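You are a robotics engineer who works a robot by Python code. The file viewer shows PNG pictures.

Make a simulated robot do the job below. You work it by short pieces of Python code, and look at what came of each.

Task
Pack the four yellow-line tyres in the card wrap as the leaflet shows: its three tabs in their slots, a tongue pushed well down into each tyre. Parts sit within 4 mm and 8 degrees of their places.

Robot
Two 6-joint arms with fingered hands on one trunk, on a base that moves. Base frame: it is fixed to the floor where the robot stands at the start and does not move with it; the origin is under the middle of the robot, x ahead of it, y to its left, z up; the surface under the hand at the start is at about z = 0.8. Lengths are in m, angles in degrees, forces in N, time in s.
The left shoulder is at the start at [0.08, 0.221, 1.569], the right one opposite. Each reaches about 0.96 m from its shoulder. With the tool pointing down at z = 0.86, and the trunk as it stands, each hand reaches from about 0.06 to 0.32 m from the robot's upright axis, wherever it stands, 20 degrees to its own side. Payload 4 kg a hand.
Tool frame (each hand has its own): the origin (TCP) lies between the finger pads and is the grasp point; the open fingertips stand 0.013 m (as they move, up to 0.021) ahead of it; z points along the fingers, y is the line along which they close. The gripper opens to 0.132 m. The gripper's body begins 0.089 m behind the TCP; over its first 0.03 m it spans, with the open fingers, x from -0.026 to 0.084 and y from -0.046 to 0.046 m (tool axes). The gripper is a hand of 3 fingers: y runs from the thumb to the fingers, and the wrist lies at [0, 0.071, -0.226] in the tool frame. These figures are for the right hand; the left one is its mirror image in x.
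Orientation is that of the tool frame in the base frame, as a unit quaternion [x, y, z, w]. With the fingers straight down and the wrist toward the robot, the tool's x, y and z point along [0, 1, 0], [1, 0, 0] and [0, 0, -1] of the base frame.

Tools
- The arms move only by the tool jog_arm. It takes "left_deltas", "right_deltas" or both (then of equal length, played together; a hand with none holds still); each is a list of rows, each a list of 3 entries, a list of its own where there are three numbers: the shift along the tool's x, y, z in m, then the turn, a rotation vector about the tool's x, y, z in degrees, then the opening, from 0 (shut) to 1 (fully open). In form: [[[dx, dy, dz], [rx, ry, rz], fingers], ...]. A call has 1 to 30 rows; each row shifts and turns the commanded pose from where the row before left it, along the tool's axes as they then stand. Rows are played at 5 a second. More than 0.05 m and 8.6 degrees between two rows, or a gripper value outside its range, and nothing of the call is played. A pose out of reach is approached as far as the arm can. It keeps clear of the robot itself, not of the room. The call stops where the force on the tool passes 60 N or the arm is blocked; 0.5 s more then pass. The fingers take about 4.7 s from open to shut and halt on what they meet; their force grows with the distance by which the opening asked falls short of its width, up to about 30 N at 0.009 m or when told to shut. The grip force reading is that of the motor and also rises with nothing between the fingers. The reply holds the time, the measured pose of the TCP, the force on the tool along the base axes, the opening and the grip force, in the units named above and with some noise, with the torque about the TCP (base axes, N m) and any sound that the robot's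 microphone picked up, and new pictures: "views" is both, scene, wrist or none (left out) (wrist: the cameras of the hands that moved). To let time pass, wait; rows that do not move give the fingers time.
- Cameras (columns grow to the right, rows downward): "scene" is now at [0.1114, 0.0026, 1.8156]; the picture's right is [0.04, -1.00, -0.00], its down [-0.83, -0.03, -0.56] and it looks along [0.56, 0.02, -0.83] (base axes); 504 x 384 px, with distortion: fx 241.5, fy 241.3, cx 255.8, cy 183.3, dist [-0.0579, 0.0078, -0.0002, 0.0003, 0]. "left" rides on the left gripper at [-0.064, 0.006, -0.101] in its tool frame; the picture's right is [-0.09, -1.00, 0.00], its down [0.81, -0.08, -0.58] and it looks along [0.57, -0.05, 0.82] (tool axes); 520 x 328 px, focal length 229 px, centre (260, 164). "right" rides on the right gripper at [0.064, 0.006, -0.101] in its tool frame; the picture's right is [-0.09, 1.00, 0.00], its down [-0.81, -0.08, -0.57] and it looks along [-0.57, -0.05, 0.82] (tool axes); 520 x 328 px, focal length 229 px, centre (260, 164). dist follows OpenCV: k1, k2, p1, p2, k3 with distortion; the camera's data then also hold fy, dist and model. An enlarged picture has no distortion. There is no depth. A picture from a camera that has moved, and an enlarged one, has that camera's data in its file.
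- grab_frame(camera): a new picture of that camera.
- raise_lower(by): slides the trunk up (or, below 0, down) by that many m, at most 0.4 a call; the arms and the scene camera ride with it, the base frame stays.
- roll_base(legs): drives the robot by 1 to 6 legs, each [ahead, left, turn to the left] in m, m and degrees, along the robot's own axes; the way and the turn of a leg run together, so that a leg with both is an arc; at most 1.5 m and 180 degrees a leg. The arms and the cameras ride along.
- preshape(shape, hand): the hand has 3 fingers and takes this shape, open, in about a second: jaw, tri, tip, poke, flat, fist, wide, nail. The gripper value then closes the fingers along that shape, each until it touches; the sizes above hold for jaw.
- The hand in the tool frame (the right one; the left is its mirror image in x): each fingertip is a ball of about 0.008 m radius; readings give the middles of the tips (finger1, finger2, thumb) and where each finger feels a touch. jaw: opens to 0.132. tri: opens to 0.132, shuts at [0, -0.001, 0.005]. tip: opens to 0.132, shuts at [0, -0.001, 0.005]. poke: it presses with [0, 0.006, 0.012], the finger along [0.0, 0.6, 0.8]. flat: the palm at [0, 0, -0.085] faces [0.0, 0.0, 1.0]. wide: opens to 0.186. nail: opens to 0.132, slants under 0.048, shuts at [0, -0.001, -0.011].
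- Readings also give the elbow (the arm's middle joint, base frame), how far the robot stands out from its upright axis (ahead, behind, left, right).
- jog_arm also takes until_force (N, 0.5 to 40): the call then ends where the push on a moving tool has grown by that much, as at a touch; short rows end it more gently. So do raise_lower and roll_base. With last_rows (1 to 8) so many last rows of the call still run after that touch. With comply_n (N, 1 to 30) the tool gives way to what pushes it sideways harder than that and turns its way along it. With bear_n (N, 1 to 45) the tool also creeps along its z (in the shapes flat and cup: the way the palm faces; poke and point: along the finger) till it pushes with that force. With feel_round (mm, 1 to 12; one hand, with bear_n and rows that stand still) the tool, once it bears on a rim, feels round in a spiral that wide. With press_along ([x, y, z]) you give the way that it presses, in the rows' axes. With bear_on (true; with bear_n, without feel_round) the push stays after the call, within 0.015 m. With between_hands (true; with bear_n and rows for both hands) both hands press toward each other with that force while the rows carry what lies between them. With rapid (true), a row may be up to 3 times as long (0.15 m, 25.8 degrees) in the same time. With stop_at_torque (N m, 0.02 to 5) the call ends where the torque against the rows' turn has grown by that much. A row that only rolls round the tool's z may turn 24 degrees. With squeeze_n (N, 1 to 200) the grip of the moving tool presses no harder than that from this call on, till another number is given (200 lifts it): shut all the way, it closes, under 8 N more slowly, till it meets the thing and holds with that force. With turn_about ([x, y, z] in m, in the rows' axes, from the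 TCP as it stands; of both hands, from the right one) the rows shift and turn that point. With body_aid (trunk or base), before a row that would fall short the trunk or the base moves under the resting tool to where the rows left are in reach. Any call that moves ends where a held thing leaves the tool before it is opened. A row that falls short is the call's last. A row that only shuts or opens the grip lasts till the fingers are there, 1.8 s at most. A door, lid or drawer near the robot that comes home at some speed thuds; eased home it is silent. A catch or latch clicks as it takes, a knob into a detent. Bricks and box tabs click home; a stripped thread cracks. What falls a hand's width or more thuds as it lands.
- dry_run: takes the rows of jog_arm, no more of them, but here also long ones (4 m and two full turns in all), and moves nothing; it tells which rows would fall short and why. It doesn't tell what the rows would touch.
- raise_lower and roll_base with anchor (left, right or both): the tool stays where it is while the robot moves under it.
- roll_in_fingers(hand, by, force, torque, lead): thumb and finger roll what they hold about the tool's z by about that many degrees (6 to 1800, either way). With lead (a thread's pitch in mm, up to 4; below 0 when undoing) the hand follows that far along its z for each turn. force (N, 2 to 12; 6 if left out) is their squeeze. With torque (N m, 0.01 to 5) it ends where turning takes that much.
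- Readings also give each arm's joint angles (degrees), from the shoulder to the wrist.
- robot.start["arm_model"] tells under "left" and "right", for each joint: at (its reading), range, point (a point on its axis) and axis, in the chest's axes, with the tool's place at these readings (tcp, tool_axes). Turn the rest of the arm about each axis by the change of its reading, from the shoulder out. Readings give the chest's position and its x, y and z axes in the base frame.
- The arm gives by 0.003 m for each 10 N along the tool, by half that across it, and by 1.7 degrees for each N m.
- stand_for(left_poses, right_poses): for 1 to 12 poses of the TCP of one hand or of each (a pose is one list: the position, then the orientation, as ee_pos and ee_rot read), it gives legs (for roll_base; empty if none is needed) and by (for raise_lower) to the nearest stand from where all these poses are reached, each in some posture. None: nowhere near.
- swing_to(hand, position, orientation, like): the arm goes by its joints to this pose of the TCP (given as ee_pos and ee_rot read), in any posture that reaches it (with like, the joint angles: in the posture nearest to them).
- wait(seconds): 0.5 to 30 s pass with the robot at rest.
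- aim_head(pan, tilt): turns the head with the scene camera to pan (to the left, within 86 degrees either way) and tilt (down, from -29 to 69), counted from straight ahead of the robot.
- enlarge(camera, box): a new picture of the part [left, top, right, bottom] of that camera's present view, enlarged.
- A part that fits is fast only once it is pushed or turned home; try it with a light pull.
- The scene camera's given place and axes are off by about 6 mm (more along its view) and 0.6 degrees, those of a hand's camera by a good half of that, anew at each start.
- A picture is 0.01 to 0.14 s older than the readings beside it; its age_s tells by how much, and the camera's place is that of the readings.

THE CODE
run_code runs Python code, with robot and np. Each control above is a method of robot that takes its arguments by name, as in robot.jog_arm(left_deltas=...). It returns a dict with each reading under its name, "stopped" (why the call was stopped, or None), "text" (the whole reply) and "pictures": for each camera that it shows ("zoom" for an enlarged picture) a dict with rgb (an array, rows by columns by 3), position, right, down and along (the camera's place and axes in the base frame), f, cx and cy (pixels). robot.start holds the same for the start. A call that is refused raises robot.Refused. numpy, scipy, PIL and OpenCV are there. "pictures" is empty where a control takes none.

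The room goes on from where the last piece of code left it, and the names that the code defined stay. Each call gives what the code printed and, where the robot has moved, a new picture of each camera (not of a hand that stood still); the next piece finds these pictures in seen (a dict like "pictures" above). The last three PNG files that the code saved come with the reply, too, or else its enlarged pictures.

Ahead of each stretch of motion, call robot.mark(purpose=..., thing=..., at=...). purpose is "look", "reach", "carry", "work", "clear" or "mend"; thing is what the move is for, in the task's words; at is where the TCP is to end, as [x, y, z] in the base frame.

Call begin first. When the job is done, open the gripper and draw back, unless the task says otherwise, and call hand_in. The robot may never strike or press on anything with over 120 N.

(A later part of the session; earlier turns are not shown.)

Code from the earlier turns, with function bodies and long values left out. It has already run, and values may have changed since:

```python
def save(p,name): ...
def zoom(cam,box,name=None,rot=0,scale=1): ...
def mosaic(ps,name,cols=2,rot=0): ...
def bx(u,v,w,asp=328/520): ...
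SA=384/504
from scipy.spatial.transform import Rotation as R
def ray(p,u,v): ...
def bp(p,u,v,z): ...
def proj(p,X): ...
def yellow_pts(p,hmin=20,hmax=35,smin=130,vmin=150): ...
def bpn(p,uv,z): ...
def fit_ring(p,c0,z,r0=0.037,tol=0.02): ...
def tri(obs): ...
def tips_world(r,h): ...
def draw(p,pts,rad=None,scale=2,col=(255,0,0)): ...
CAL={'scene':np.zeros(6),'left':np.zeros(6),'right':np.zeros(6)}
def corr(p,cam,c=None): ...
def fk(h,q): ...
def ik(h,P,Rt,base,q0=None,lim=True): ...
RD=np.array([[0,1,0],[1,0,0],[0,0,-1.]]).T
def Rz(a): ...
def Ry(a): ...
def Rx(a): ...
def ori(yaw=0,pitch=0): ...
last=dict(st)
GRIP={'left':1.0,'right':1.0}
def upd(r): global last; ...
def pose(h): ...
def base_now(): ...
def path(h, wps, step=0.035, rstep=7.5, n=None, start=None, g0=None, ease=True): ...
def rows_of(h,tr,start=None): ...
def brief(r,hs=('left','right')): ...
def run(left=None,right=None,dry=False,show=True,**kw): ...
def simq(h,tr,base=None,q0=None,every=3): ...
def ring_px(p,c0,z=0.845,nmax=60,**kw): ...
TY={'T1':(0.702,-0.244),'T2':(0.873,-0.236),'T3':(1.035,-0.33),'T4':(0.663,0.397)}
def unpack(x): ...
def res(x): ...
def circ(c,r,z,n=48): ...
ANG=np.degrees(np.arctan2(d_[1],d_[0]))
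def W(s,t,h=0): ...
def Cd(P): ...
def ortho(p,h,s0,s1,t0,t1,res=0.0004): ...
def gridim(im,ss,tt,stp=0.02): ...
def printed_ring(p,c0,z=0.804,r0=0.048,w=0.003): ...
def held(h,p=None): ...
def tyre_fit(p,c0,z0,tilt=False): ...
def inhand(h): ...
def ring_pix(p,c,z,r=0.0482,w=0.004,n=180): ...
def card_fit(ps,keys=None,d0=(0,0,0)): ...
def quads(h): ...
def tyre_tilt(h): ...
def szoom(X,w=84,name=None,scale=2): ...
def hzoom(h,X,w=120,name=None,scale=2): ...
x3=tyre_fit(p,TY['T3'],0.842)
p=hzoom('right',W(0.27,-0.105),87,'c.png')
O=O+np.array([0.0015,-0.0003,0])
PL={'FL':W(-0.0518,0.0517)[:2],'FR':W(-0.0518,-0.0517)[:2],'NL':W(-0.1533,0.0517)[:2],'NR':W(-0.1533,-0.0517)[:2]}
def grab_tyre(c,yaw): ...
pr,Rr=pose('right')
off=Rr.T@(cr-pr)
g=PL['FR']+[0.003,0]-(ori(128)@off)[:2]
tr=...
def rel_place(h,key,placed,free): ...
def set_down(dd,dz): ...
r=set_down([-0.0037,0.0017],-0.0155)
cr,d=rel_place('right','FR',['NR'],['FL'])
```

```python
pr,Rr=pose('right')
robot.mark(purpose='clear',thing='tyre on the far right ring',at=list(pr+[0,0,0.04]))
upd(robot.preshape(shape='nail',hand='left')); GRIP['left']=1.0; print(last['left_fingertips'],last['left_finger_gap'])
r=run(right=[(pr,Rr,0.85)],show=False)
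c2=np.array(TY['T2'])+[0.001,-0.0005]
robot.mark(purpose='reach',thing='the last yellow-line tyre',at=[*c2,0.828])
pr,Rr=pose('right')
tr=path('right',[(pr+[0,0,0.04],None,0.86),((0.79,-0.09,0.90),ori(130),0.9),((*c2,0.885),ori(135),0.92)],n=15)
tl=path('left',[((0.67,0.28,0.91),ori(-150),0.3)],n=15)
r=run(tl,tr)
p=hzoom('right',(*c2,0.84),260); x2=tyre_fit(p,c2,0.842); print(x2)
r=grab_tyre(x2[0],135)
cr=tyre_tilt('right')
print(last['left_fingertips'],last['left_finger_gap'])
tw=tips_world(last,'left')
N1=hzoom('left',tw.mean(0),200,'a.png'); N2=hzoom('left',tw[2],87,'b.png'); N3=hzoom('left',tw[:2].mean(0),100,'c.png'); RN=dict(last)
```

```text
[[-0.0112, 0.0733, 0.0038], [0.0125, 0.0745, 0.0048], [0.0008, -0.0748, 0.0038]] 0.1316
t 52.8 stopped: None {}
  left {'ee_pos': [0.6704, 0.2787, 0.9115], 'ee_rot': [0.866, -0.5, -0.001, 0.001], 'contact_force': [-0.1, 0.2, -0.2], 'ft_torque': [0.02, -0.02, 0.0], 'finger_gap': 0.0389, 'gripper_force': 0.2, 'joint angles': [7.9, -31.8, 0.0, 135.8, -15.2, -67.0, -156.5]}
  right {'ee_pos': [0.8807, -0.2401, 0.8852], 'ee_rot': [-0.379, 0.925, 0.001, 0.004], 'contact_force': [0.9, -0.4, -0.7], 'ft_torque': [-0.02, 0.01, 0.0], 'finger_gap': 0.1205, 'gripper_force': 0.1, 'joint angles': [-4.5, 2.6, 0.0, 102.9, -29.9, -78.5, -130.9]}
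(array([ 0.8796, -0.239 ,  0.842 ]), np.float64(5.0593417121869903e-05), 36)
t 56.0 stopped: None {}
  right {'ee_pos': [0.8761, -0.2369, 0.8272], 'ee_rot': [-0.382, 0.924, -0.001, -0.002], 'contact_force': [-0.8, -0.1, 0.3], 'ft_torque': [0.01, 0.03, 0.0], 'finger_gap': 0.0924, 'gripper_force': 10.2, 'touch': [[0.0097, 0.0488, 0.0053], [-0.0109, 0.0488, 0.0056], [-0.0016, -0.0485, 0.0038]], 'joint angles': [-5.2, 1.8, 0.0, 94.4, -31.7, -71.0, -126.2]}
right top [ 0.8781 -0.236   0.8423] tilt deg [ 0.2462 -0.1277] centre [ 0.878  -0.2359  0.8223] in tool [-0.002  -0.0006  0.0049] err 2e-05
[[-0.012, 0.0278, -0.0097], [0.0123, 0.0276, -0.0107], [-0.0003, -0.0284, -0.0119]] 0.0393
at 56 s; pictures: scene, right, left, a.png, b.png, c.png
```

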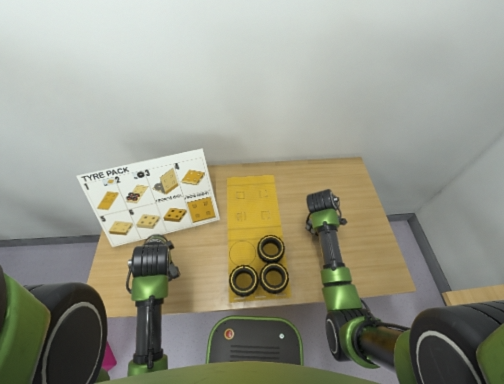

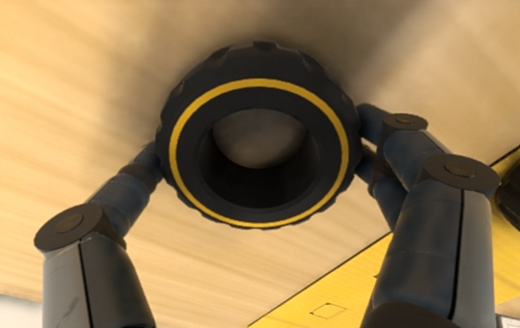

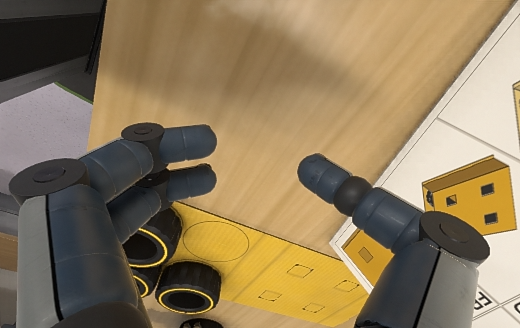

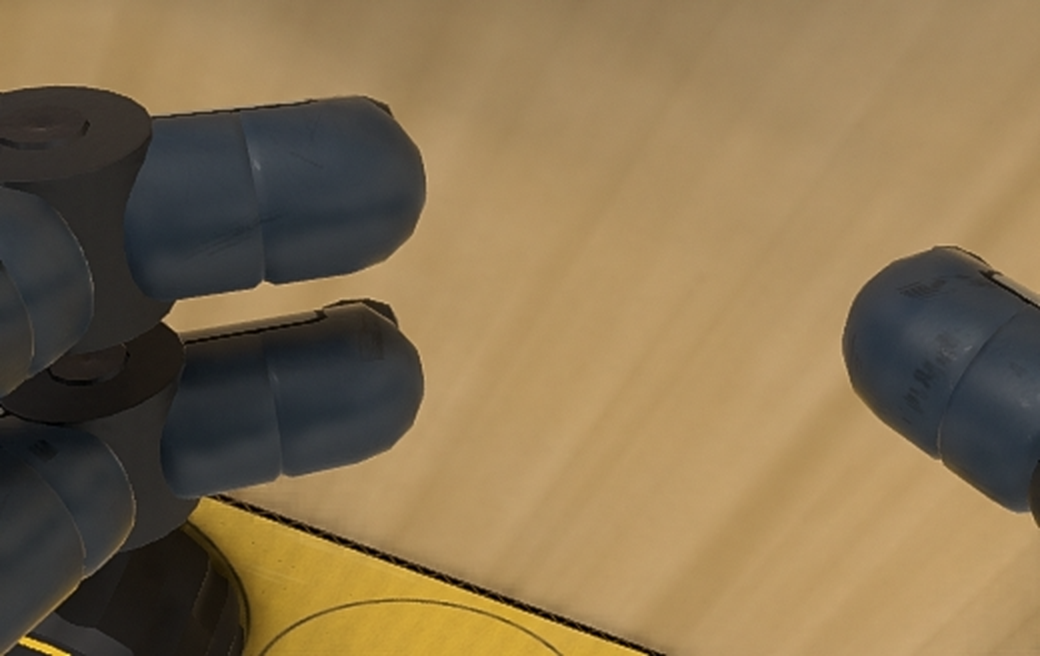

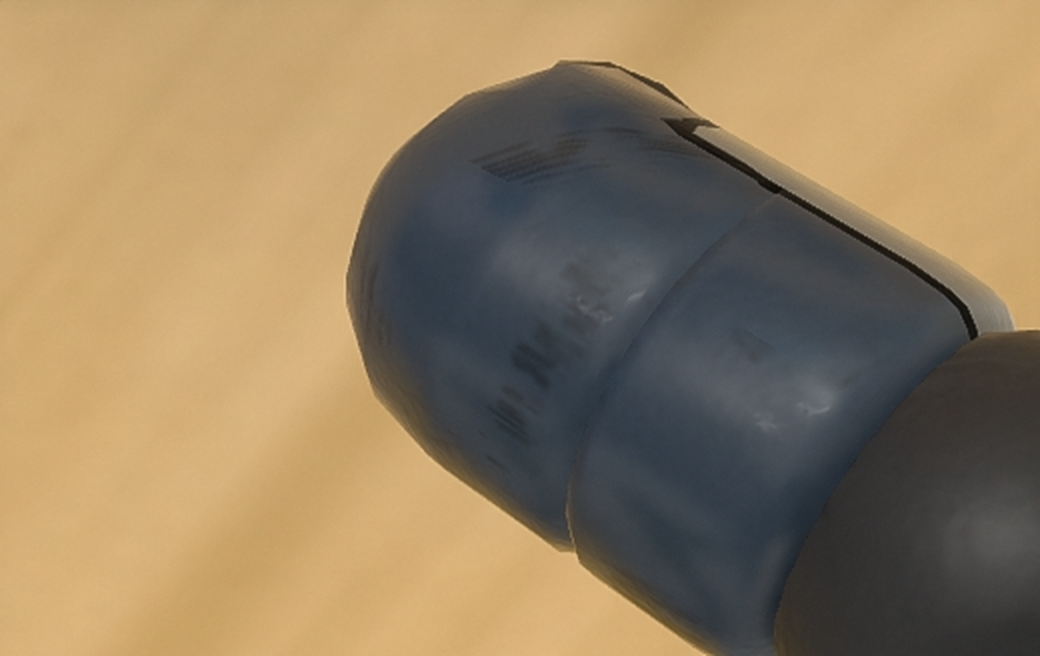

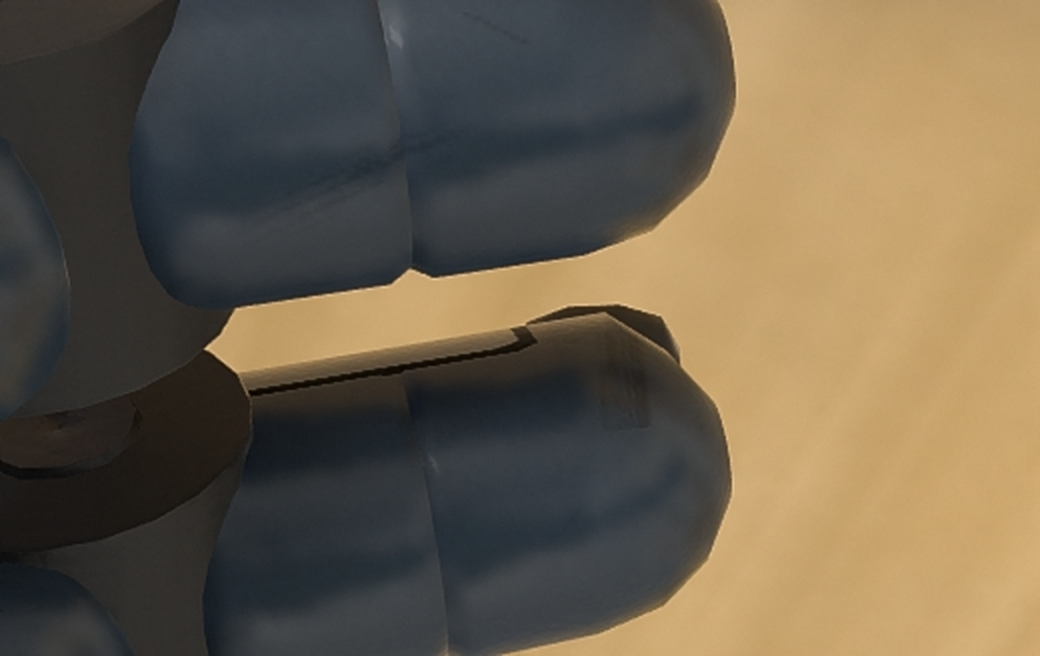

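```python
pr,Rr=pose('right'); off=Rr.T@(cr-pr)
g=PL['FL']+[0.003,0.003]-(ori(133)@off)[:2]
robot.mark(purpose='carry',thing='yellow-line tyre to the far left ring of the card wrap',at=[*g,0.832])
tr=path('right',[(pr+[-0.002,0.008,0.03],None,None),((0.85,-0.08,0.89),ori(134),None),((g[0]+0.03,g[1]-0.002,0.885),ori(133),None),((*g,0.849),ori(133),None)],n=16)
q=run(right=tr,dry=True); assert 'every row is in reach' in q['text']
r=run(right=tr)
cr,d=rel_place('right','FL',['NL','NR','FR'],['FL'])
```

```text
16 rows: every row is in reach
right fingertips at the last pose, as now bent (base frame): [[0.705, 0.092, 0.845], [0.722, 0.108, 0.844], [0.789, 0.02, 0.846]]
t 59.9 stopped: None {}
  right {'ee_pos': [0.7527, 0.06, 0.8495], 'ee_rot': [-0.366, 0.931, 0.001, -0.002], 'contact_force': [-0.3, 0.1, -0.4], 'ft_torque': [0.0, 0.04, -0.01], 'finger_gap': 0.0926, 'gripper_force': 9.8, 'touch': [[0.0093, 0.049, 0.0048], [-0.0112, 0.0489, 0.0054], [-0.0007, -0.0483, 0.0049]], 'joint angles': [-50.9, 7.2, 0.0, 91.5, -40.5, -101.8, -89.6]}
right top [0.7553 0.0617 0.8624] tilt deg [0.4328 0.0795] centre [0.7551 0.0616 0.8424] in tool [-0.0029 -0.0005  0.0071] err 2e-05
card offset [ 0.001   0.0021 -0.0007] med err 5e-05 [('FL', 25), ('FL', 7)]
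by rings [-0.0036 -0.0027] -0.017120295746739456
by NL [0.6503 0.0462 0.8471] 10 [-0.0039 -0.0041] -0.015326011607836976
NR not seen
by FR [0.742  0.0369 0.9504] 9 [-0.0247  0.078 ] 0.08797774439268569
at 60 s; pictures: scene, right, a.png
```

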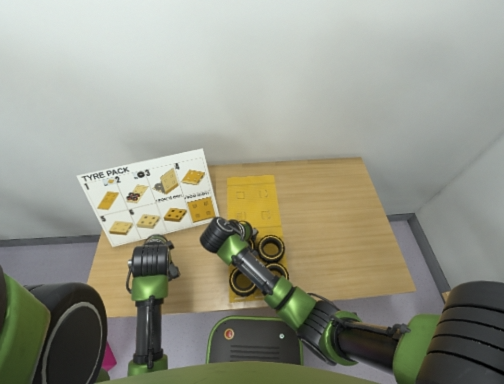

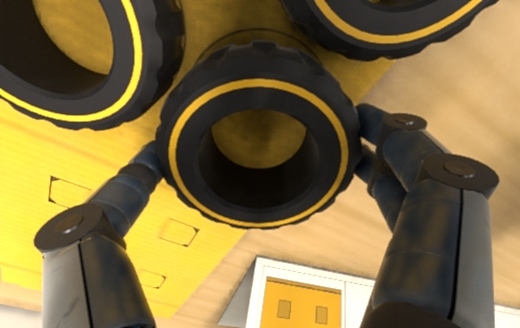

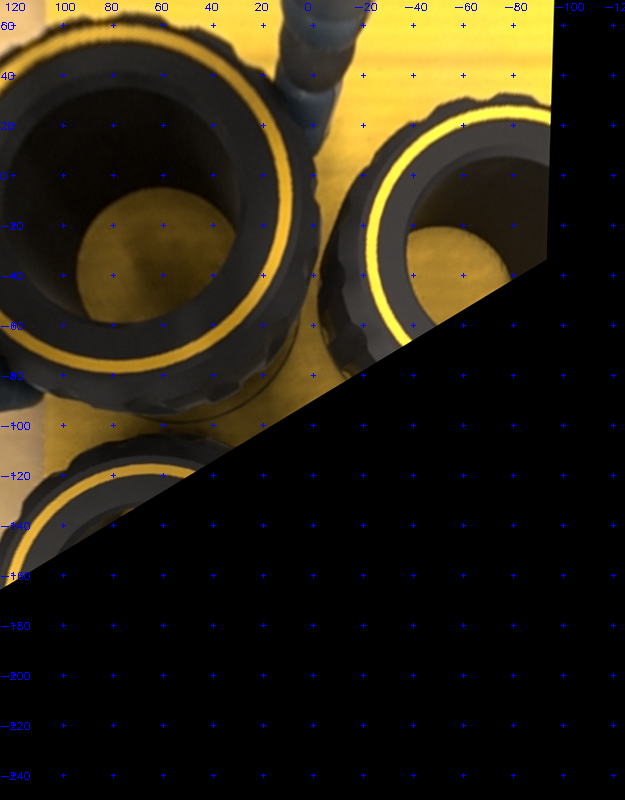

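```python
r=set_down([-0.0036,-0.003],-0.0185)
cr=tyre_tilt('right')
p=corr(robot.grab_frame(camera='right')['pictures']['right'],'right')
for k in ('NL','FR'):
    f=ring_px(hzoom('right',(*PL[k],0.844),240),PL[k],cr[2]+0.02)[1]; print(k,f,PL['FL']-PL[k]+f[:2]-cr[:2])
save(p,'a.png')
```

```text
t 61.3 stopped: None {}
  right {'ee_pos': [0.7492, 0.056, 0.8314], 'ee_rot': [-0.366, 0.931, 0.001, -0.003], 'contact_force': [0.7, 0.3, 0.6], 'ft_torque': [0.03, 0.01, 0.0], 'finger_gap': 0.0926, 'gripper_force': 10.2, 'touch': [[0.0097, 0.049, 0.0043], [-0.0108, 0.0483, 0.0055], [-0.0009, -0.0485, 0.0043]], 'joint angles': [-51.1, 6.4, 0.0, 89.5, -40.1, -99.9, -87.6]}
right top [0.7507 0.0581 0.8445] tilt deg [ 0.3081 -0.0965] centre [0.7505 0.0581 0.8245] in tool [-0.0024  0.0006  0.0069] err 9e-05
NL [ 0.6491  0.0466  0.0406 11.    ] [-0.0006 -0.0002]
FR [ 0.7483 -0.0459  0.057   5.    ] [-0.0138 -0.0013]
at 61 s; pictures: scene, right, a.png
```

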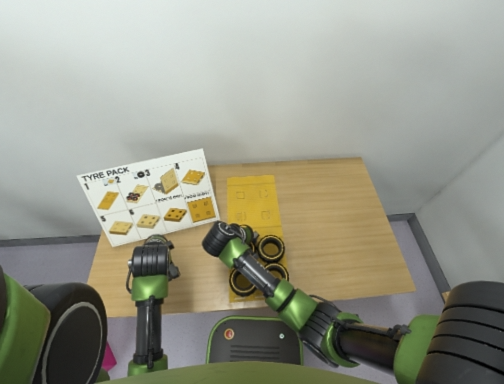

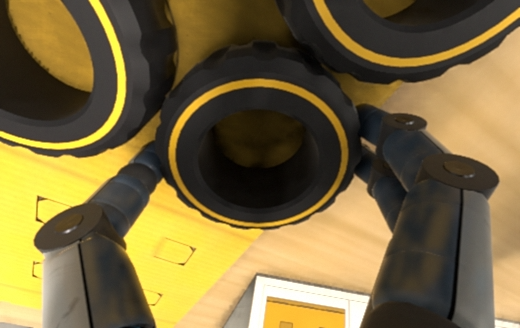

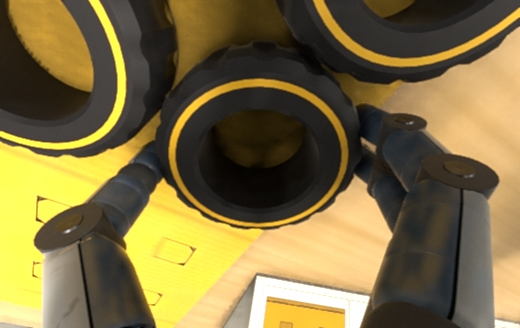

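```python
pr,Rr=pose('right')
robot.mark(purpose='clear',thing='tyre on the far left ring',at=list(W(-0.09,-0.12,0.12)))
tr=[(pr,Rr,0.82)]+path('right',[(pr+[0,0,0.04],None,0.82),(W(-0.06,0.015,0.10),ori(136),0.82),(W(-0.09,-0.12,0.12),Rz(ANG)@Rx(12)@ori(140),0.82)],g0=0.82,n=11)
r=run(right=tr)
r=upd(robot.preshape(shape='poke',hand='right')); print(r['text'])
p=szoom(W(-0.11,0,0.02),110,'a.png')
for k in PL: f=ring_px(p,PL[k],0.8445)[1]; print(k,f,None if f is None else f[:2]-PL[k])
# thumb and finger geometry of the nail shape, in the left tool frame
Pn,Rn=np.array(RN['left_ee_pos']),R.from_quat(RN['left_ee_rot']).as_matrix()
def tool_bp(p,u,v,x,Rm=Rn,o=np.array([-0.064,0.006,-0.101])):
    d=Rm.T@ray(p,u,v); return o+d*(x-o[0])/d[0]
o=Rn.T@(N2['position']-Pn); print(o)
pl_=corr(robot.grab_frame(camera='left')['pictures']['left'],'left')
for n,uv,x in [('th tip',(314,169),0),('th j',(352,195),0),('th j2',(440,245),0),('f2 tip',(200,179),.012),('f2 j',(155,190),.012),('f1 tip',(198,141),-.012),('f1 j',(146,150),-.012)]: print(n,tool_bp(pl_,*uv,x,o=o))
print('nail corner f2',[tool_bp(N3,u/2,v/2,0.018,o=o) for u,v in((680,362),(660,318),(535,322))],'ball front',tool_bp(N3,730/2,480/2,0.012,o=o))
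print('nail corner th',[tool_bp(N2,u/2,v/2,-0.006,o=o) for u,v in((560,62),(612,65),(690,112))],'ball front',tool_bp(N2,347/2,285/2,0.0,o=o))
```

```text
t 65.0 stopped: None {}
  right {'ee_pos': [0.7307, -0.1187, 0.9202], 'ee_rot': [-0.472, 0.875, 0.096, 0.039], 'contact_force': [0.3, -0.5, -1.0], 'ft_torque': [0.07, -0.01, 0.0], 'finger_gap': 0.1078, 'gripper_force': 0.0, 'joint angles': [-21.2, -17.0, 0.0, 128.7, -21.3, -85.4, -125.5]}
time_s: 66.6
left_ee_pos: [0.6698, 0.2798, 0.9114]
left_ee_rot: [0.867, -0.499, -0.001, 0.0]
left_contact_force: [0.7, 0.0, 0.7]
left_ft_torque: [-0.02, -0.02, -0.03]
left_finger_gap: 0.0393
left_gripper_force: 0.1
left_shape: nail
left_fingertips: [[-0.012, 0.0278, -0.0097], [0.0123, 0.0276, -0.0107], [-0.0003, -0.0284, -0.0119]]
left_joint angles: [7.8, -31.8, 0.0, 135.8, -15.3, -67.0, -156.4]
left_elbow: [0.2701, 0.1954, 1.0897]
right_ee_pos: [0.7307, -0.1185, 0.9202]
right_ee_rot: [-0.472, 0.875, 0.095, 0.039]
right_contact_force: [-0.6, 0.5, 0.5]
right_ft_torque: [0.02, -0.04, 0.03]
right_finger_gap: 0.0
right_gripper_force: 0.1
right_shape: poke
right_fingertips: [[0.0119, 0.012, -0.0202], [-0.012, 0.0125, -0.0204], [0.0004, 0.0242, -0.0125]]
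right_joint angles: [-21.3, -16.9, 0.0, 128.7, -21.5, -85.5, -125.4]
right_elbow: [0.3643, -0.2474, 1.057]
trunk travel left (down, up): [-0.682, 0.158]
robot x, y, heading: [0.3561, 0.0003, 0.1]
stands out: [0.427, 0.29, 0.359, 0.315]
chest position: [0.355, -0.0001, 1.4273]
chest axes: [[1.0, -0.0011, -0.0006], [0.0011, 1.0, -0.0001], [0.0006, 0.0001, 1.0]]
head pan, tilt: [2.2, 55.8]
FL [ 0.7505  0.0569  0.04   36.    ] [-0.0001  0.0001]
FR [ 0.763  -0.046   0.0401 36.    ] [ 0.001  -0.0001]
NL [ 0.6496  0.0451  0.0401 36.    ] [-0.0001 -0.0004]
NR [ 0.6619 -0.0569  0.04   36.    ] [0.0007 0.0004]
[-0.0671  0.0031 -0.0998]
th tip [ 0.     -0.0308 -0.0056]
th j [ 0.     -0.0447 -0.0236]
th j2 [ 0.     -0.07   -0.0479]
f2 tip [ 0.012   0.0277 -0.0058]
f2 j [ 0.012   0.0471 -0.0165]
f1 tip [-0.012   0.0269 -0.0073]
f1 j [-0.012   0.0462 -0.018 ]
nail corner f2 [array([0.018 , 0.0245, 0.0115]), array([0.018 , 0.0264, 0.0156]), array([0.018 , 0.0335, 0.0143])] ball front [ 0.012   0.0188 -0.0059]
nail corner th [array([-0.006 , -0.031 , -0.0002]), array([-0.006 , -0.0333, -0.0001]), array([-0.006 , -0.036 , -0.0034])] ball front [ 0.     -0.0216 -0.0094]
at 67 s; pictures: scene, right, a.png
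```

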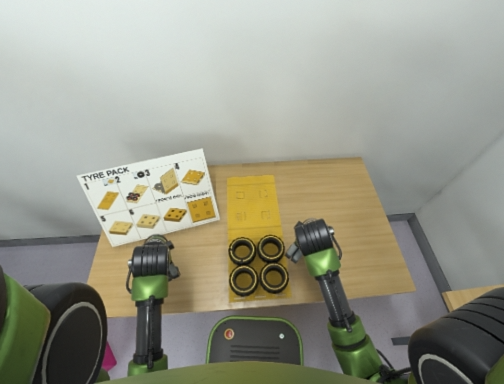

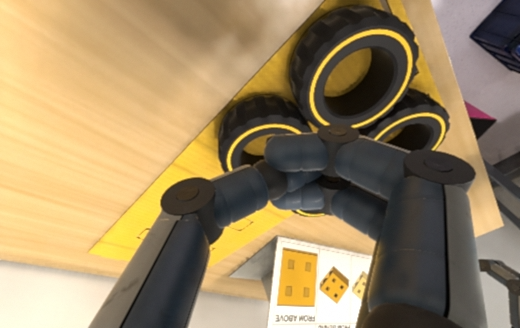

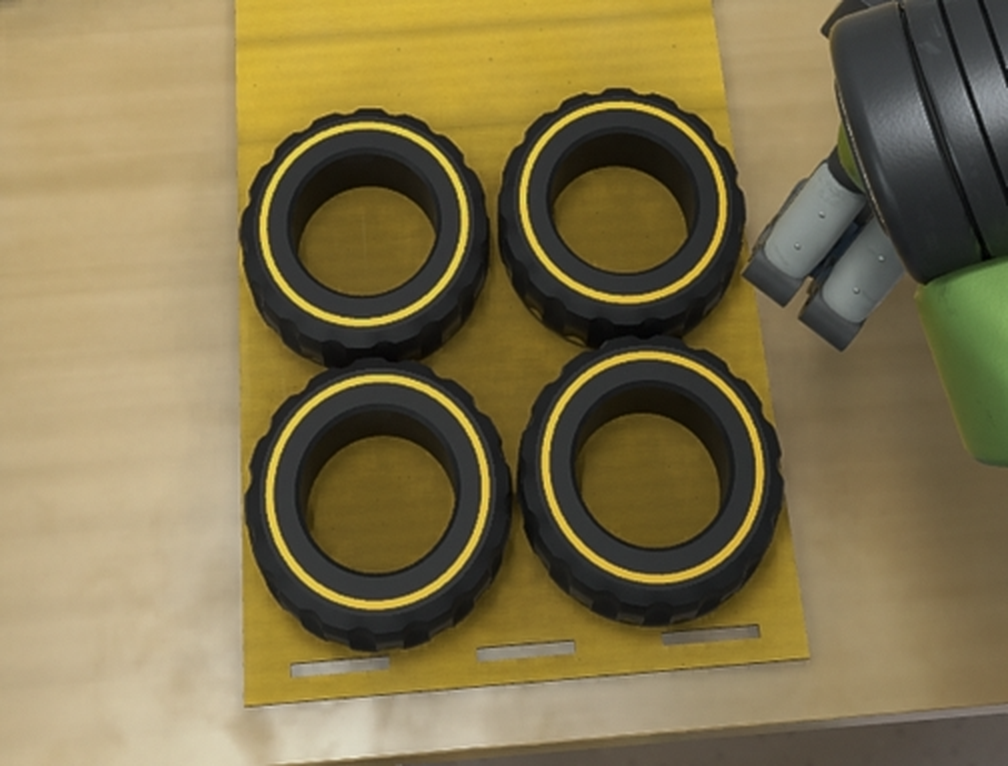

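```python
r=upd(robot.wait(seconds=0.5)); print({k:v for k,v in r.items() if k.startswith('right')})
tw=tips_world(last,'right'); P_,R_=pose('right')
p=hzoom('right',tw.mean(0),220); draw(p,np.r_[tw,[P_+R_@[0,0.006,0.012]]],0.008).save('a.png')
p=hzoom('left',tw.mean(0),130); draw(p,tw,0.008).save('b.png')
```

```text
{'right_ee_pos': [0.7307, -0.1185, 0.9201], 'right_ee_rot': [-0.472, 0.875, 0.095, 0.039], 'right_contact_force': [0.2, -0.2, 0.5], 'right_mean force': [-0.12, 0.47, -0.12], 'right_ft_torque': [-0.03, -0.01, 0.02], 'right_finger_gap': 0.0, 'right_gripper_force': 0.0, 'right_shape': 'poke', 'right_fingertips': [[0.0126, 0.0141, -0.0221], [-0.0118, 0.0141, -0.0226], [-0.0006, 0.0251, -0.0155]], 'right_joint angles': [-21.3, -16.9, 0.0, 128.7, -21.5, -85.5, -125.4], 'right_elbow': [0.3643, -0.2474, 1.057]}
at 67 s; pictures: scene, a.png, b.png
```

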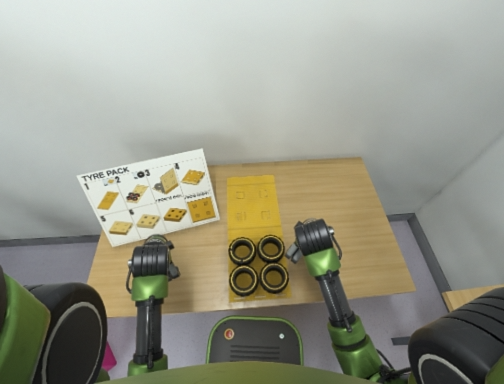

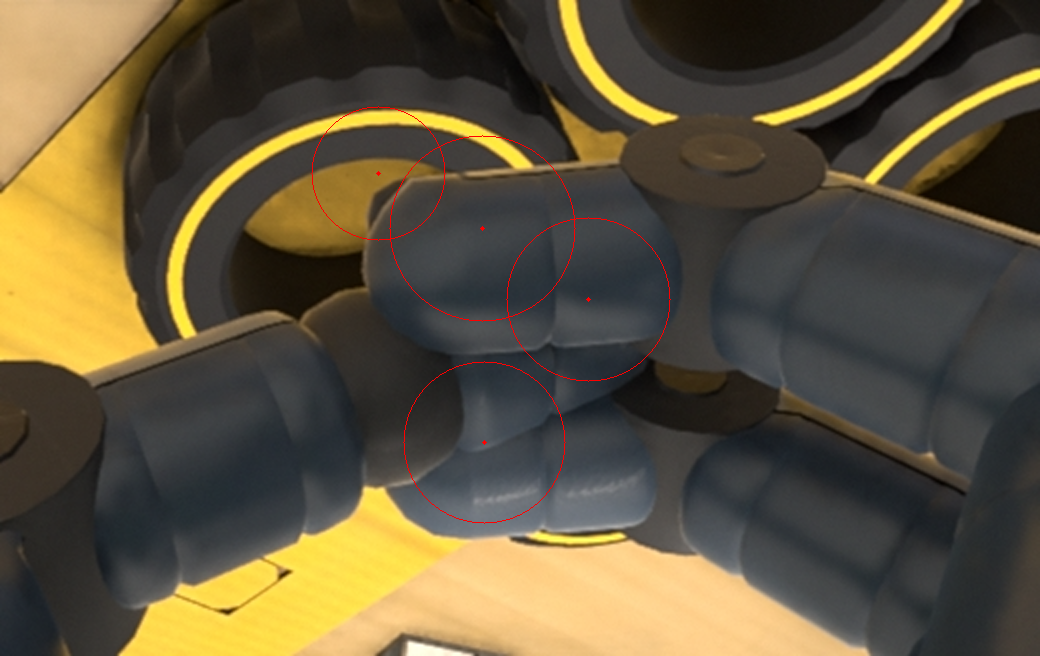

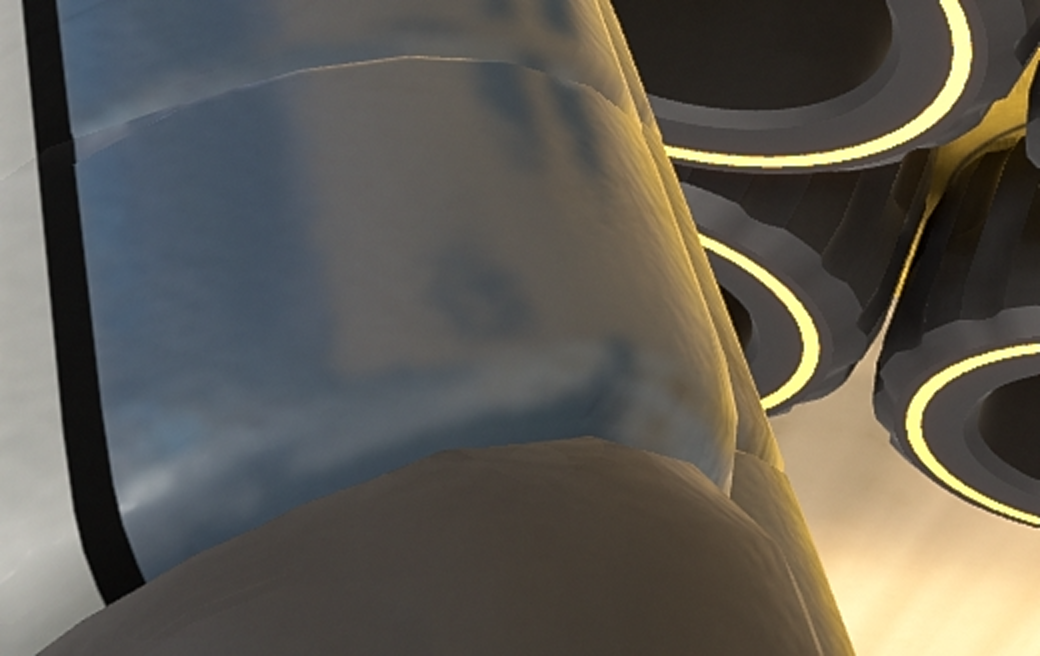

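```python
r=upd(robot.wait(seconds=2)); print({k:v for k,v in r.items() if k.startswith('right')})
```

```text
{'right_ee_pos': [0.7307, -0.1185, 0.9201], 'right_ee_rot': [-0.472, 0.875, 0.095, 0.039], 'right_contact_force': [-0.3, -0.6, 0.1], 'right_mean force': [0.01, -0.17, -0.01], 'right_ft_torque': [-0.01, 0.01, 0.03], 'right_finger_gap': 0.0, 'right_gripper_force': 0.0, 'right_shape': 'poke', 'right_fingertips': [[0.0116, 0.0151, -0.0252], [-0.0123, 0.0156, -0.0252], [0.0006, 0.026, -0.0187]], 'right_joint angles': [-21.3, -16.9, 0.0, 128.7, -21.5, -85.5, -125.4], 'right_elbow': [0.3643, -0.2474, 1.057]}
at 69 s; pictures: scene
```

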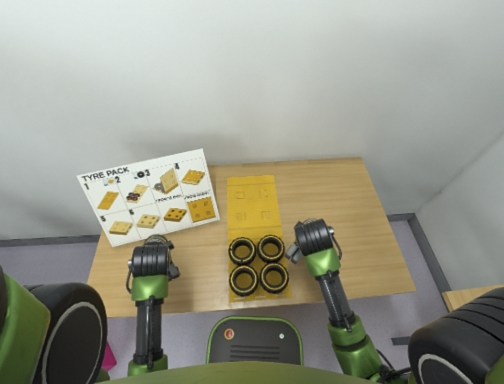

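```python
def axis_of(p,e1,e2):
    ns=[]
    for e in (e1,e2):
        n=np.cross(Rn.T@ray(p,e[0]/2,e[1]/2),Rn.T@ray(p,e[2]/2,e[3]/2)); ns.append(n/np.linalg.norm(n))
    a=np.cross(ns[0]+ns[1],[1,0,0]); a/=np.linalg.norm(a); a*=np.sign(a[2]); return a,np.degrees(np.arctan2(a[1],a[2]))
print('thumb',axis_of(N2,(715,125,985,280),(430,455,700,645)))
print('f2',axis_of(N1,(185,336,345,306),(200,494,340,463)))
print('f1',axis_of(N1,(155,117,345,97),(170,298,335,274)))
print([ (Rn.T@(p['position']-Pn)) for p in (N1,N2,N3)], CAL['left'])
Rc=Rz(ANG)
def flip(pitch=0,roll=0,yaw=0): return Rc@Rx(roll)@Ry(-pitch)@Rz(180+yaw)@RD
for B in [(0.356,0,0.1,1.429),(0.356,0,0.1,1.25),(0.42,0,0.1,1.33),(0.42,0,0.1,1.29),(0.40,-0.08,0.1,1.29),(0.40,0,-10,1.33)]:
    print(B)
    for n,h,P,Rm in [('hook15','left',W(0.29,0,0.007),flip(-15)),('hook25','left',W(0.29,0,0.012),flip(-25)),('top','left',W(-0.03,0,0.29),flip(0)),('down','left',W(-0.22,0,0.06),flip(0)),('down20','left',W(-0.22,0,0.06),flip(20))]:
        q,e=ik(h,P,Rm,B,last['left_joint angles']); print('  ',n,q.round(0),round(e,3))
    for yw in (-40,-20,0):
        Rm=flip(-15,35,yw); P=W(-0.1025,-0.094,0.011)-Rm@[0,-0.075,0.004]; q,e=ik('right',P,Rm,B,last['right_joint angles']); print('   hold',yw,q.round(0),round(e,3),Cd(P+Rm@[0.012,0.074,0.005]),Cd(P+Rm@[0.084,0,-0.089]))
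```

```text
thumb (array([-0.    ,  0.659 ,  0.7521]), np.float64(41.22568158357826))
f2 (array([ 0.    , -0.9047,  0.4261]), np.float64(-64.7777268346548))
f1 (array([ 0.    , -0.9153,  0.4029]), np.float64(-66.2421237535436))
[array([-0.0671,  0.0031, -0.0998]), array([-0.0671,  0.0031, -0.0998]), array([-0.0671,  0.0031, -0.0998])] [-0.0043 -0.0003 -0.0023  0.0016 -0.0014  0.0003]
(0.356, 0, 0.1, 1.429)
   hook15 [ -15.   53.    0.   12.  -16.  -35. -147.] 0.205
   hook25 [ -14.   54.    0.   12.   -9.  -41. -153.] 0.307
   top [ -39.   11.    0.  131.  -29. -109. -152.] 0.0
   down [ -71.  -19.    0.  119.  -39.  -90. -106.] 0.0
   down20 [-87. -20.   0. 114. -60. -95. -91.] 0.0
   hold -40 [ -13.  -21.    0.  118.    7.  -80. -132.] 0.0 [-0.2205 -0.0406  0.0857] [-0.1861 -0.1753  0.099 ]
   hold -20 [  -3.  -25.    0.  117.   22.  -71. -161.] 0.0 [-0.242  -0.0823  0.0635] [-0.1743 -0.2039  0.0751]
   hold 0 [  -5.  -26.    0.  117.   24.  -67. -172.] 0.22 [-0.2467 -0.1254  0.0349] [-0.1509 -0.2255  0.0523]
(0.356, 0, 0.1, 1.25)
   hook15 [ -15.   56.    0.   35.  -10.  -68. -157.] 0.0
   hook25 [ -14.   68.    0.   12.   -6.  -63. -157.] 0.069
   top [ -46.   29.    0.  138.  -47. -115. -170.] 0.321
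   down [ -71.   -8.    0.  143.  -44. -115. -129.] 0.012
   down20 [ -87.  -13.    0.  139.  -67. -110. -121.] 0.0
   hold -40 [ -13.  -11.    0.  142.    8. -114. -128.] 0.0 [-0.2205 -0.0406  0.0857] [-0.1861 -0.1753  0.099 ]
   hold -20 [  -3.  -18.    0.  144.   21. -102. -149.] 0.0 [-0.242  -0.0823  0.0635] [-0.1743 -0.2039  0.0751]
   hold 0 [   7.  -20.    0.  141.   37.  -98. -172.] 0.021 [-0.2467 -0.1254  0.0349] [-0.1509 -0.2255  0.0523]
(0.42, 0, 0.1, 1.33)
   hook15 [ -17.   40.    0.   52.  -10.  -69. -155.] 0.0
   hook25 [ -16.   52.    0.   31.   -6.  -69. -157.] 0.0
   top [ -50.   13.    0.  146.  -42. -115. -159.] 0.224
   down [ -85.  -18.    0.  135.  -44. -112. -107.] 0.0
   down20 [-102.  -18.    0.  129.  -66. -115. -100.] 0.009
   hold -40 [ -17.  -29.    0.  140.    6.  -93. -126.] 0.0 [-0.2205 -0.0406  0.0857] [-0.1861 -0.1753  0.099 ]
   hold -20 [  -5.  -35.    0.  140.   20.  -82. -155.] 0.0 [-0.242  -0.0823  0.0635] [-0.1743 -0.2039  0.0751]
   hold 0 [  -3.  -35.    0.  138.   27.  -79. -172.] 0.158 [-0.2467 -0.1254  0.0349] [-0.1509 -0.2255  0.0523]
(0.42, 0, 0.1, 1.29)
   hook15 [ -17.   40.    0.   59.  -10.  -76. -156.] 0.0
   hook25 [ -16.   49.    0.   43.   -6.  -78. -158.] 0.0
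   top [ -54.   17.    0.  147.  -50. -115. -164.] 0.313
   down [ -85.  -16.    0.  141.  -45. -115. -113.] 0.035
   down20 [-101.  -17.    0.  135.  -67. -115. -108.] 0.056
   hold -40 [ -17.  -26.    0.  145.    6. -101. -125.] 0.0 [-0.2205 -0.0406  0.0857] [-0.1861 -0.1753  0.099 ]
   hold -20 [  -5.  -33.    0.  146.   20.  -89. -153.] 0.0 [-0.242  -0.0823  0.0635] [-0.1743 -0.2039  0.0751]
   hold 0 [   1.  -33.    0.  143.   30.  -87. -172.] 0.123 [-0.2467 -0.1254  0.0349] [-0.1509 -0.2255  0.0523]
(0.4, -0.08, 0.1, 1.29)
   hook15 [  -9.   40.    0.   59.   -7.  -75. -164.] 0.0
   hook25 [  -8.   50.    0.   41.   -4.  -76. -165.] 0.0
   top [ -41.   17.    0.  147.  -45. -115. -172.] 0.346
   down [ -77.  -26.    0.  147.  -44. -111. -116.] 0.056
   down20 [-100.  -30.    0.  144.  -66. -115. -104.] 0.009
   hold -40 [ -34.  -17.    0.  139.    1. -104. -110.] 0.0 [-0.2205 -0.0406  0.0857] [-0.1861 -0.1753  0.099 ]
   hold -20 [ -28.  -25.    0.  141.   10.  -87. -131.] 0.0 [-0.242  -0.0823  0.0635] [-0.1743 -0.2039  0.0751]
   hold 0 [ -16.  -30.    0.  139.   27.  -77. -161.] 0.0 [-0.2467 -0.1254  0.0349] [-0.1509 -0.2255  0.0523]
(0.4, 0, -10, 1.33)
   hook15 [  -6.   35.    0.   61.  -10.  -73. -157.] 0.0
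   hook25 [  -4.   44.    0.   45.   -5.  -75. -158.] 0.0
   top [ -42.   11.    0.  147.  -46. -115. -160.] 0.256
   down [ -79.  -21.    0.  137.  -44. -114. -104.] 0.0
   down20 [ -95.  -22.    0.  131.  -64. -115.  -98.] 0.069
   hold -40 [ -25.  -18.    0.  133.    7.  -97. -128.] 0.0 [-0.2205 -0.0406  0.0857] [-0.1861 -0.1753  0.099 ]
   hold -20 [ -16.  -24.    0.  133.   20.  -86. -152.] 0.0 [-0.242  -0.0823  0.0635] [-0.1743 -0.2039  0.0751]
   hold 0 [ -11.  -25.    0.  131.   30.  -83. -172.] 0.107 [-0.2467 -0.1254  0.0349] [-0.1509 -0.2255  0.0523]
at 69 s; pictures: none, as the robot has not moved
```

```python
def hookR(tilt=23,yaw=35): return Rc@Rz(yaw)@Ry(tilt)@Rz(180)@RD
TH_N=np.array([0,-0.0284,-0.0119]); TH_J=np.array([0,-0.075,0.004])
RH=hookR(); print(Rc.T@RH)
Ph=W(0.315,-0.035,0.011)-RH@TH_N; print(Cd(Ph),[Cd(Ph+RH@np.array(t)) for t in RN['left_fingertips']])
RHold=flip(-15,35,-25); Phold=W(-0.1025,-0.094,0.011)-RHold@TH_J
for B in [(0.41,0,0.1,1.29),(0.42,0,0.1,1.31),(0.43,0,0.1,1.31),(0.43,0,0.1,1.33),(0.43,-0.04,0.1,1.33),(0.42,-0.06,0.1,1.32)]:
    q,e=ik('left',Ph,RH,B,last['left_joint angles']); q2,e2=ik('right',Phold,RHold,B,last['right_joint angles']); q3,e3=ik('right',Phold+[0,-0.01,0.02],RHold,B,q2); print(B,q.round(0),round(e,3),q2.round(0),round(e2,3),q3.round(0),round(e3,3))
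def PQ(P,Rm): return [float(x) for x in (*P,*R.from_matrix(Rm).as_quat())]
print(robot.stand_for(left_poses=[PQ(Ph,RH)],right_poses=[PQ(Phold,RHold)])['text'])
for B in [(0.25,-0.04,0.1,1.33),(0.2,-0.04,0.1,1.33),(0.43,-0.04,0.1,1.33)]:
    print(B,ik('right',Phold,RHold,B,q2)[0].round(0))
    for a,tl_ in ((30,15),(60,5),(75,0),(90,0),(120,0),(150,0),(180,0)):
        c=W(0.3*np.cos(np.radians(a)),-0.035,0.3*np.sin(np.radians(a))) if a<=90 else W(0.24*np.cos(np.radians(a)),-0.035,0.055+0.24*np.sin(np.radians(a)))
        Rm=hookR(tl_,20); q,e=ik('left',c-Rm@TH_N,Rm,B,last['left_joint angles']); print('  ',a,q.round(0),round(e,3))
zoom('left',[0,0,200,126],'a.png',scale=2)
```

```text
[[ 0.5736 -0.754  -0.3201]
 [-0.8192 -0.528  -0.2241]
 [ 0.      0.3907 -0.9205]]
[ 0.2898 -0.0527  0.0111] [array([ 0.265 , -0.0553,  0.0309]), array([ 0.2794, -0.0749,  0.0318]), array([ 0.3148, -0.0348,  0.011 ])]
(0.41, 0, 0.1, 1.29) [ -19.   54.    0.   33.  -15.  -79. -118.] 0.0 [  -8.  -30.    0.  145.   16.  -92. -145.] 0.0 [  -4.  -28.    0.  147.   18.  -97. -147.] 0.018
(0.42, 0, 0.1, 1.31) [ -19.   52.    0.   35.  -15.  -78. -117.] 0.0 [  -8.  -33.    0.  143.   16.  -87. -146.] 0.0 [  -5.  -32.    0.  146.   17.  -92. -148.] 0.0
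(0.43, 0, 0.1, 1.31) [ -19.   48.    0.   41.  -15.  -81. -118.] 0.0 [  -9.  -35.    0.  144.   16.  -86. -146.] 0.0 [  -5.  -34.    0.  147.   17.  -91. -148.] 0.001
(0.43, 0, 0.1, 1.33) [ -19.   49.    0.   36.  -15.  -77. -117.] 0.0 [  -9.  -36.    0.  141.   16.  -82. -147.] 0.0 [  -5.  -35.    0.  144.   17.  -87. -149.] 0.0
(0.43, -0.04, 0.1, 1.33) [ -16.   45.    0.   43.  -15.  -79. -121.] 0.0 [ -23.  -34.    0.  140.   10.  -80. -133.] 0.0 [ -20.  -34.    0.  143.   11.  -84. -136.] 0.0
(0.42, -0.06, 0.1, 1.32) [ -14.   46.    0.   43.  -14.  -80. -123.] 0.0 [ -27.  -30.    0.  140.    8.  -83. -128.] 0.0 [ -25.  -30.    0.  143.    9.  -87. -131.] 0.0
legs: [[0.225, -0.075, 0.0]]
by: -0.1
(0.25, -0.04, 0.1, 1.33) [ -11.   -5.    0.  118.   15.  -90. -143.]
   30 [ -15.   73.    0.   12.  -18.  -63. -133.] 0.081
   60 [ -22.   48.    0.   78.  -26. -100. -142.] 0.0
   75 [ -27.   41.    0.   98.  -33. -109. -146.] 0.0
   90 [ -33.   34.    0.  112.  -39. -115. -148.] 0.051
   120 [ -45.   17.    0.  131.  -47. -115. -144.] 0.16
   150 [ -56.    2.    0.  134.  -46. -115. -128.] 0.092
   180 [ -61.   -7.    0.  123.  -42. -108. -110.] 0.0
(0.2, -0.04, 0.1, 1.33) [  -9.    3.    0.  110.   16.  -90. -144.]
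   30 [ -14.   73.    0.   12.  -19.  -57. -131.] 0.24
   60 [ -20.   56.    0.   63.  -25.  -93. -140.] 0.0
   75 [ -25.   46.    0.   87.  -31. -103. -144.] 0.0
   90 [ -29.   40.    0.  102.  -35. -113. -147.] 0.0
   120 [ -40.   24.    0.  122.  -43. -115. -145.] 0.089
   150 [ -49.    9.    0.  128.  -44. -115. -132.] 0.025
   180 [ -53.   -3.    0.  119.  -41. -103. -115.] 0.0
(0.43, -0.04, 0.1, 1.33) [ -23.  -34.    0.  140.   10.  -80. -133.]
   30 [ -20.   35.    0.   85.  -18. -102. -140.] 0.0
   60 [ -31.   27.    0.  118.  -34. -115. -146.] 0.092
   75 [ -42.   20.    0.  132.  -47. -115. -149.] 0.19
   90 [ -55.   12.    0.  143.  -57. -115. -147.] 0.309
   120 [ -74.   -2.    0.  147.  -63. -115. -131.] 0.43
   150 [ -83.  -18.    0.  147.  -45. -115. -101.] 0.38
   180 [ -91.  -21.    0.  133.  -39. -115.  -82.] 0.202
at 69 s; pictures: scene, a.png
```

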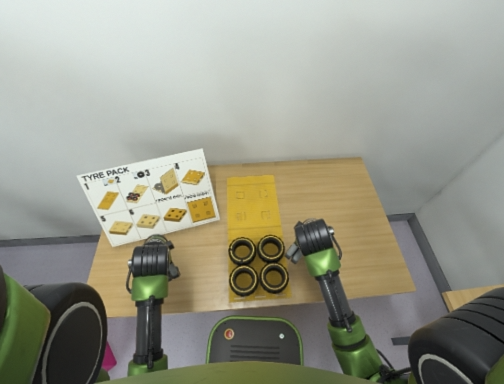

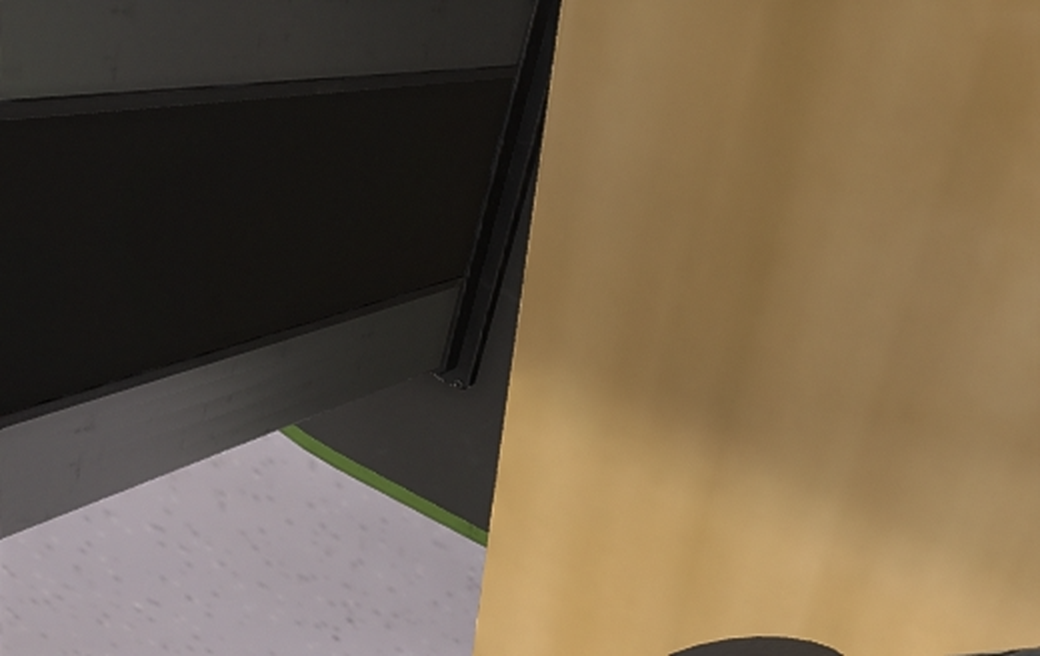

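```python
print(robot.stand_for(left_poses=[PQ(Ph,RH)])['text'])
print(robot.stand_for(right_poses=[PQ(Phold,RHold)])['text'])
# emulate the planned stance by shifting the poses the other way
for sh in ([0.064,-0.03,-0.11],[0.064,0,-0.11],[0.074,0,-0.10]):
    sh=np.array(sh)
    print(sh,robot.dry_run(left_deltas=rows_of('left',[(np.array([0.8,0.1,1.0]),ori(-145),0.3),(Ph-sh,RH,0.3)]),right_deltas=rows_of('right',[(Phold-sh+[0,0,0.02],RHold,1),(Phold-sh,RHold,1)]))['text'])
```

```text
legs: [[0.225, -0.075, 0.0]]
by: -0.1
legs: []
by: 0.0
[ 0.064 -0.03  -0.11 ] every row is in reach
left fingertips at the last pose, as now bent (base frame): [[1.013, 0.014, 0.941], [1.029, -0.004, 0.941], [1.061, 0.041, 0.921]]
right fingertips at the last pose, as now bent (base frame): [[0.577, -0.078, 0.978], [0.585, -0.057, 0.989], [0.569, -0.063, 0.983]]
[ 0.064  0.    -0.11 ] every row is in reach
left fingertips at the last pose, as now bent (base frame): [[1.013, -0.016, 0.941], [1.029, -0.034, 0.941], [1.061, 0.011, 0.921]]
right fingertips at the last pose, as now bent (base frame): [[0.577, -0.108, 0.978], [0.585, -0.087, 0.988], [0.569, -0.093, 0.983]]
[ 0.074  0.    -0.1  ] every row is in reach
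left fingertips at the last pose, as now bent (base frame): [[1.003, -0.016, 0.931], [1.019, -0.034, 0.931], [1.051, 0.011, 0.911]]
right fingertips at the last pose, as now bent (base frame): [[0.567, -0.108, 0.968], [0.575, -0.087, 0.978], [0.559, -0.092, 0.972]]
at 69 s; pictures: scene
```

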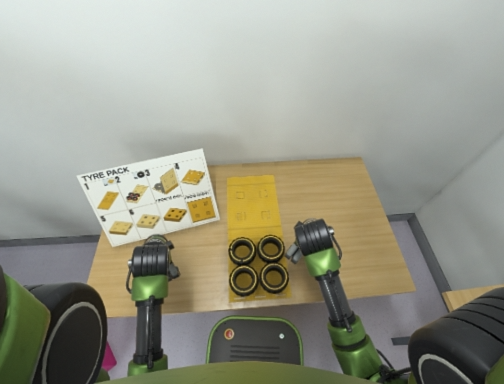

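```python
robot.mark(purpose='mend',thing='right fingers, caught in each other',at=list(pose('right')[0]))
r=upd(robot.preshape(shape='jaw',hand='right')); GRIP['right']=1.0; print(r['right_fingertips'],r['right_finger_gap'])
sh=np.array([0.064,0,-0.11])
tl=path('left',[((0.73,0.14,0.945),ori(-146),0.3),((0.86,0.03,0.955),hookR(10,33),0.3),(Ph-sh+[0.003,0,0.025],RH,0.3)],n=19)
tr=path('right',[(W(-0.1025,-0.13,0.06)-RHold@TH_J,RHold,1),(W(-0.1025,-0.103,0.024)-RHold@TH_J,RHold,1)],n=12)
q=run(tl,tr,dry=True)
if 'every row is in reach' in q['text'] and r['right_finger_gap']>0.1:
    robot.mark(purpose='reach',thing='far edge of the card wrap (left), its floor (right)',at=list(Ph))
    r=run(tl,tr); print(Cd(tips_world(last,'right')),Cd(tips_world(last,'left')))
```

```text
[[0.012, 0.0759, 0.0046], [-0.0118, 0.0747, 0.0049], [0.0003, -0.0746, 0.0036]] 0.1318
19 rows: every row is in reach
left fingertips at the last pose, as now bent (base frame): [[1.016, -0.016, 0.966], [1.032, -0.034, 0.966], [1.064, 0.011, 0.946]]
right fingertips at the last pose, as now bent (base frame): [[0.578, -0.094, 0.884], [0.587, -0.074, 0.894], [0.717, -0.101, 0.824]]
t 74.4 stopped: None {}
  left {'ee_pos': [1.0402, -0.0117, 0.9458], 'ee_rot': [0.892, -0.405, -0.082, 0.183], 'contact_force': [-0.4, -0.4, -0.2], 'ft_torque': [-0.01, 0.03, 0.02], 'finger_gap': 0.0393, 'gripper_force': 0.1, 'joint angles': [-19.2, 50.9, 0.0, 39.0, -14.8, -81.4, -118.5]}
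  right {'ee_pos': [0.6512, -0.0957, 0.8613], 'ee_rot': [-0.584, 0.744, 0.32, 0.04], 'contact_force': [0.3, 0.4, -0.1], 'ft_torque': [0.02, -0.01, 0.01], 'finger_gap': 0.1313, 'gripper_force': 0.1, 'joint angles': [-4.1, -24.5, 0.0, 120.6, 18.5, -74.7, -154.5]}
[[-0.2385 -0.0806  0.0842]
 [-0.2288 -0.0609  0.0939]
 [-0.1022 -0.1016  0.0243]] [[ 0.2037 -0.0513  0.1651]
 [ 0.218  -0.0709  0.166 ]
 [ 0.2535 -0.031   0.1451]]
at 74 s; pictures: scene, right, left
```

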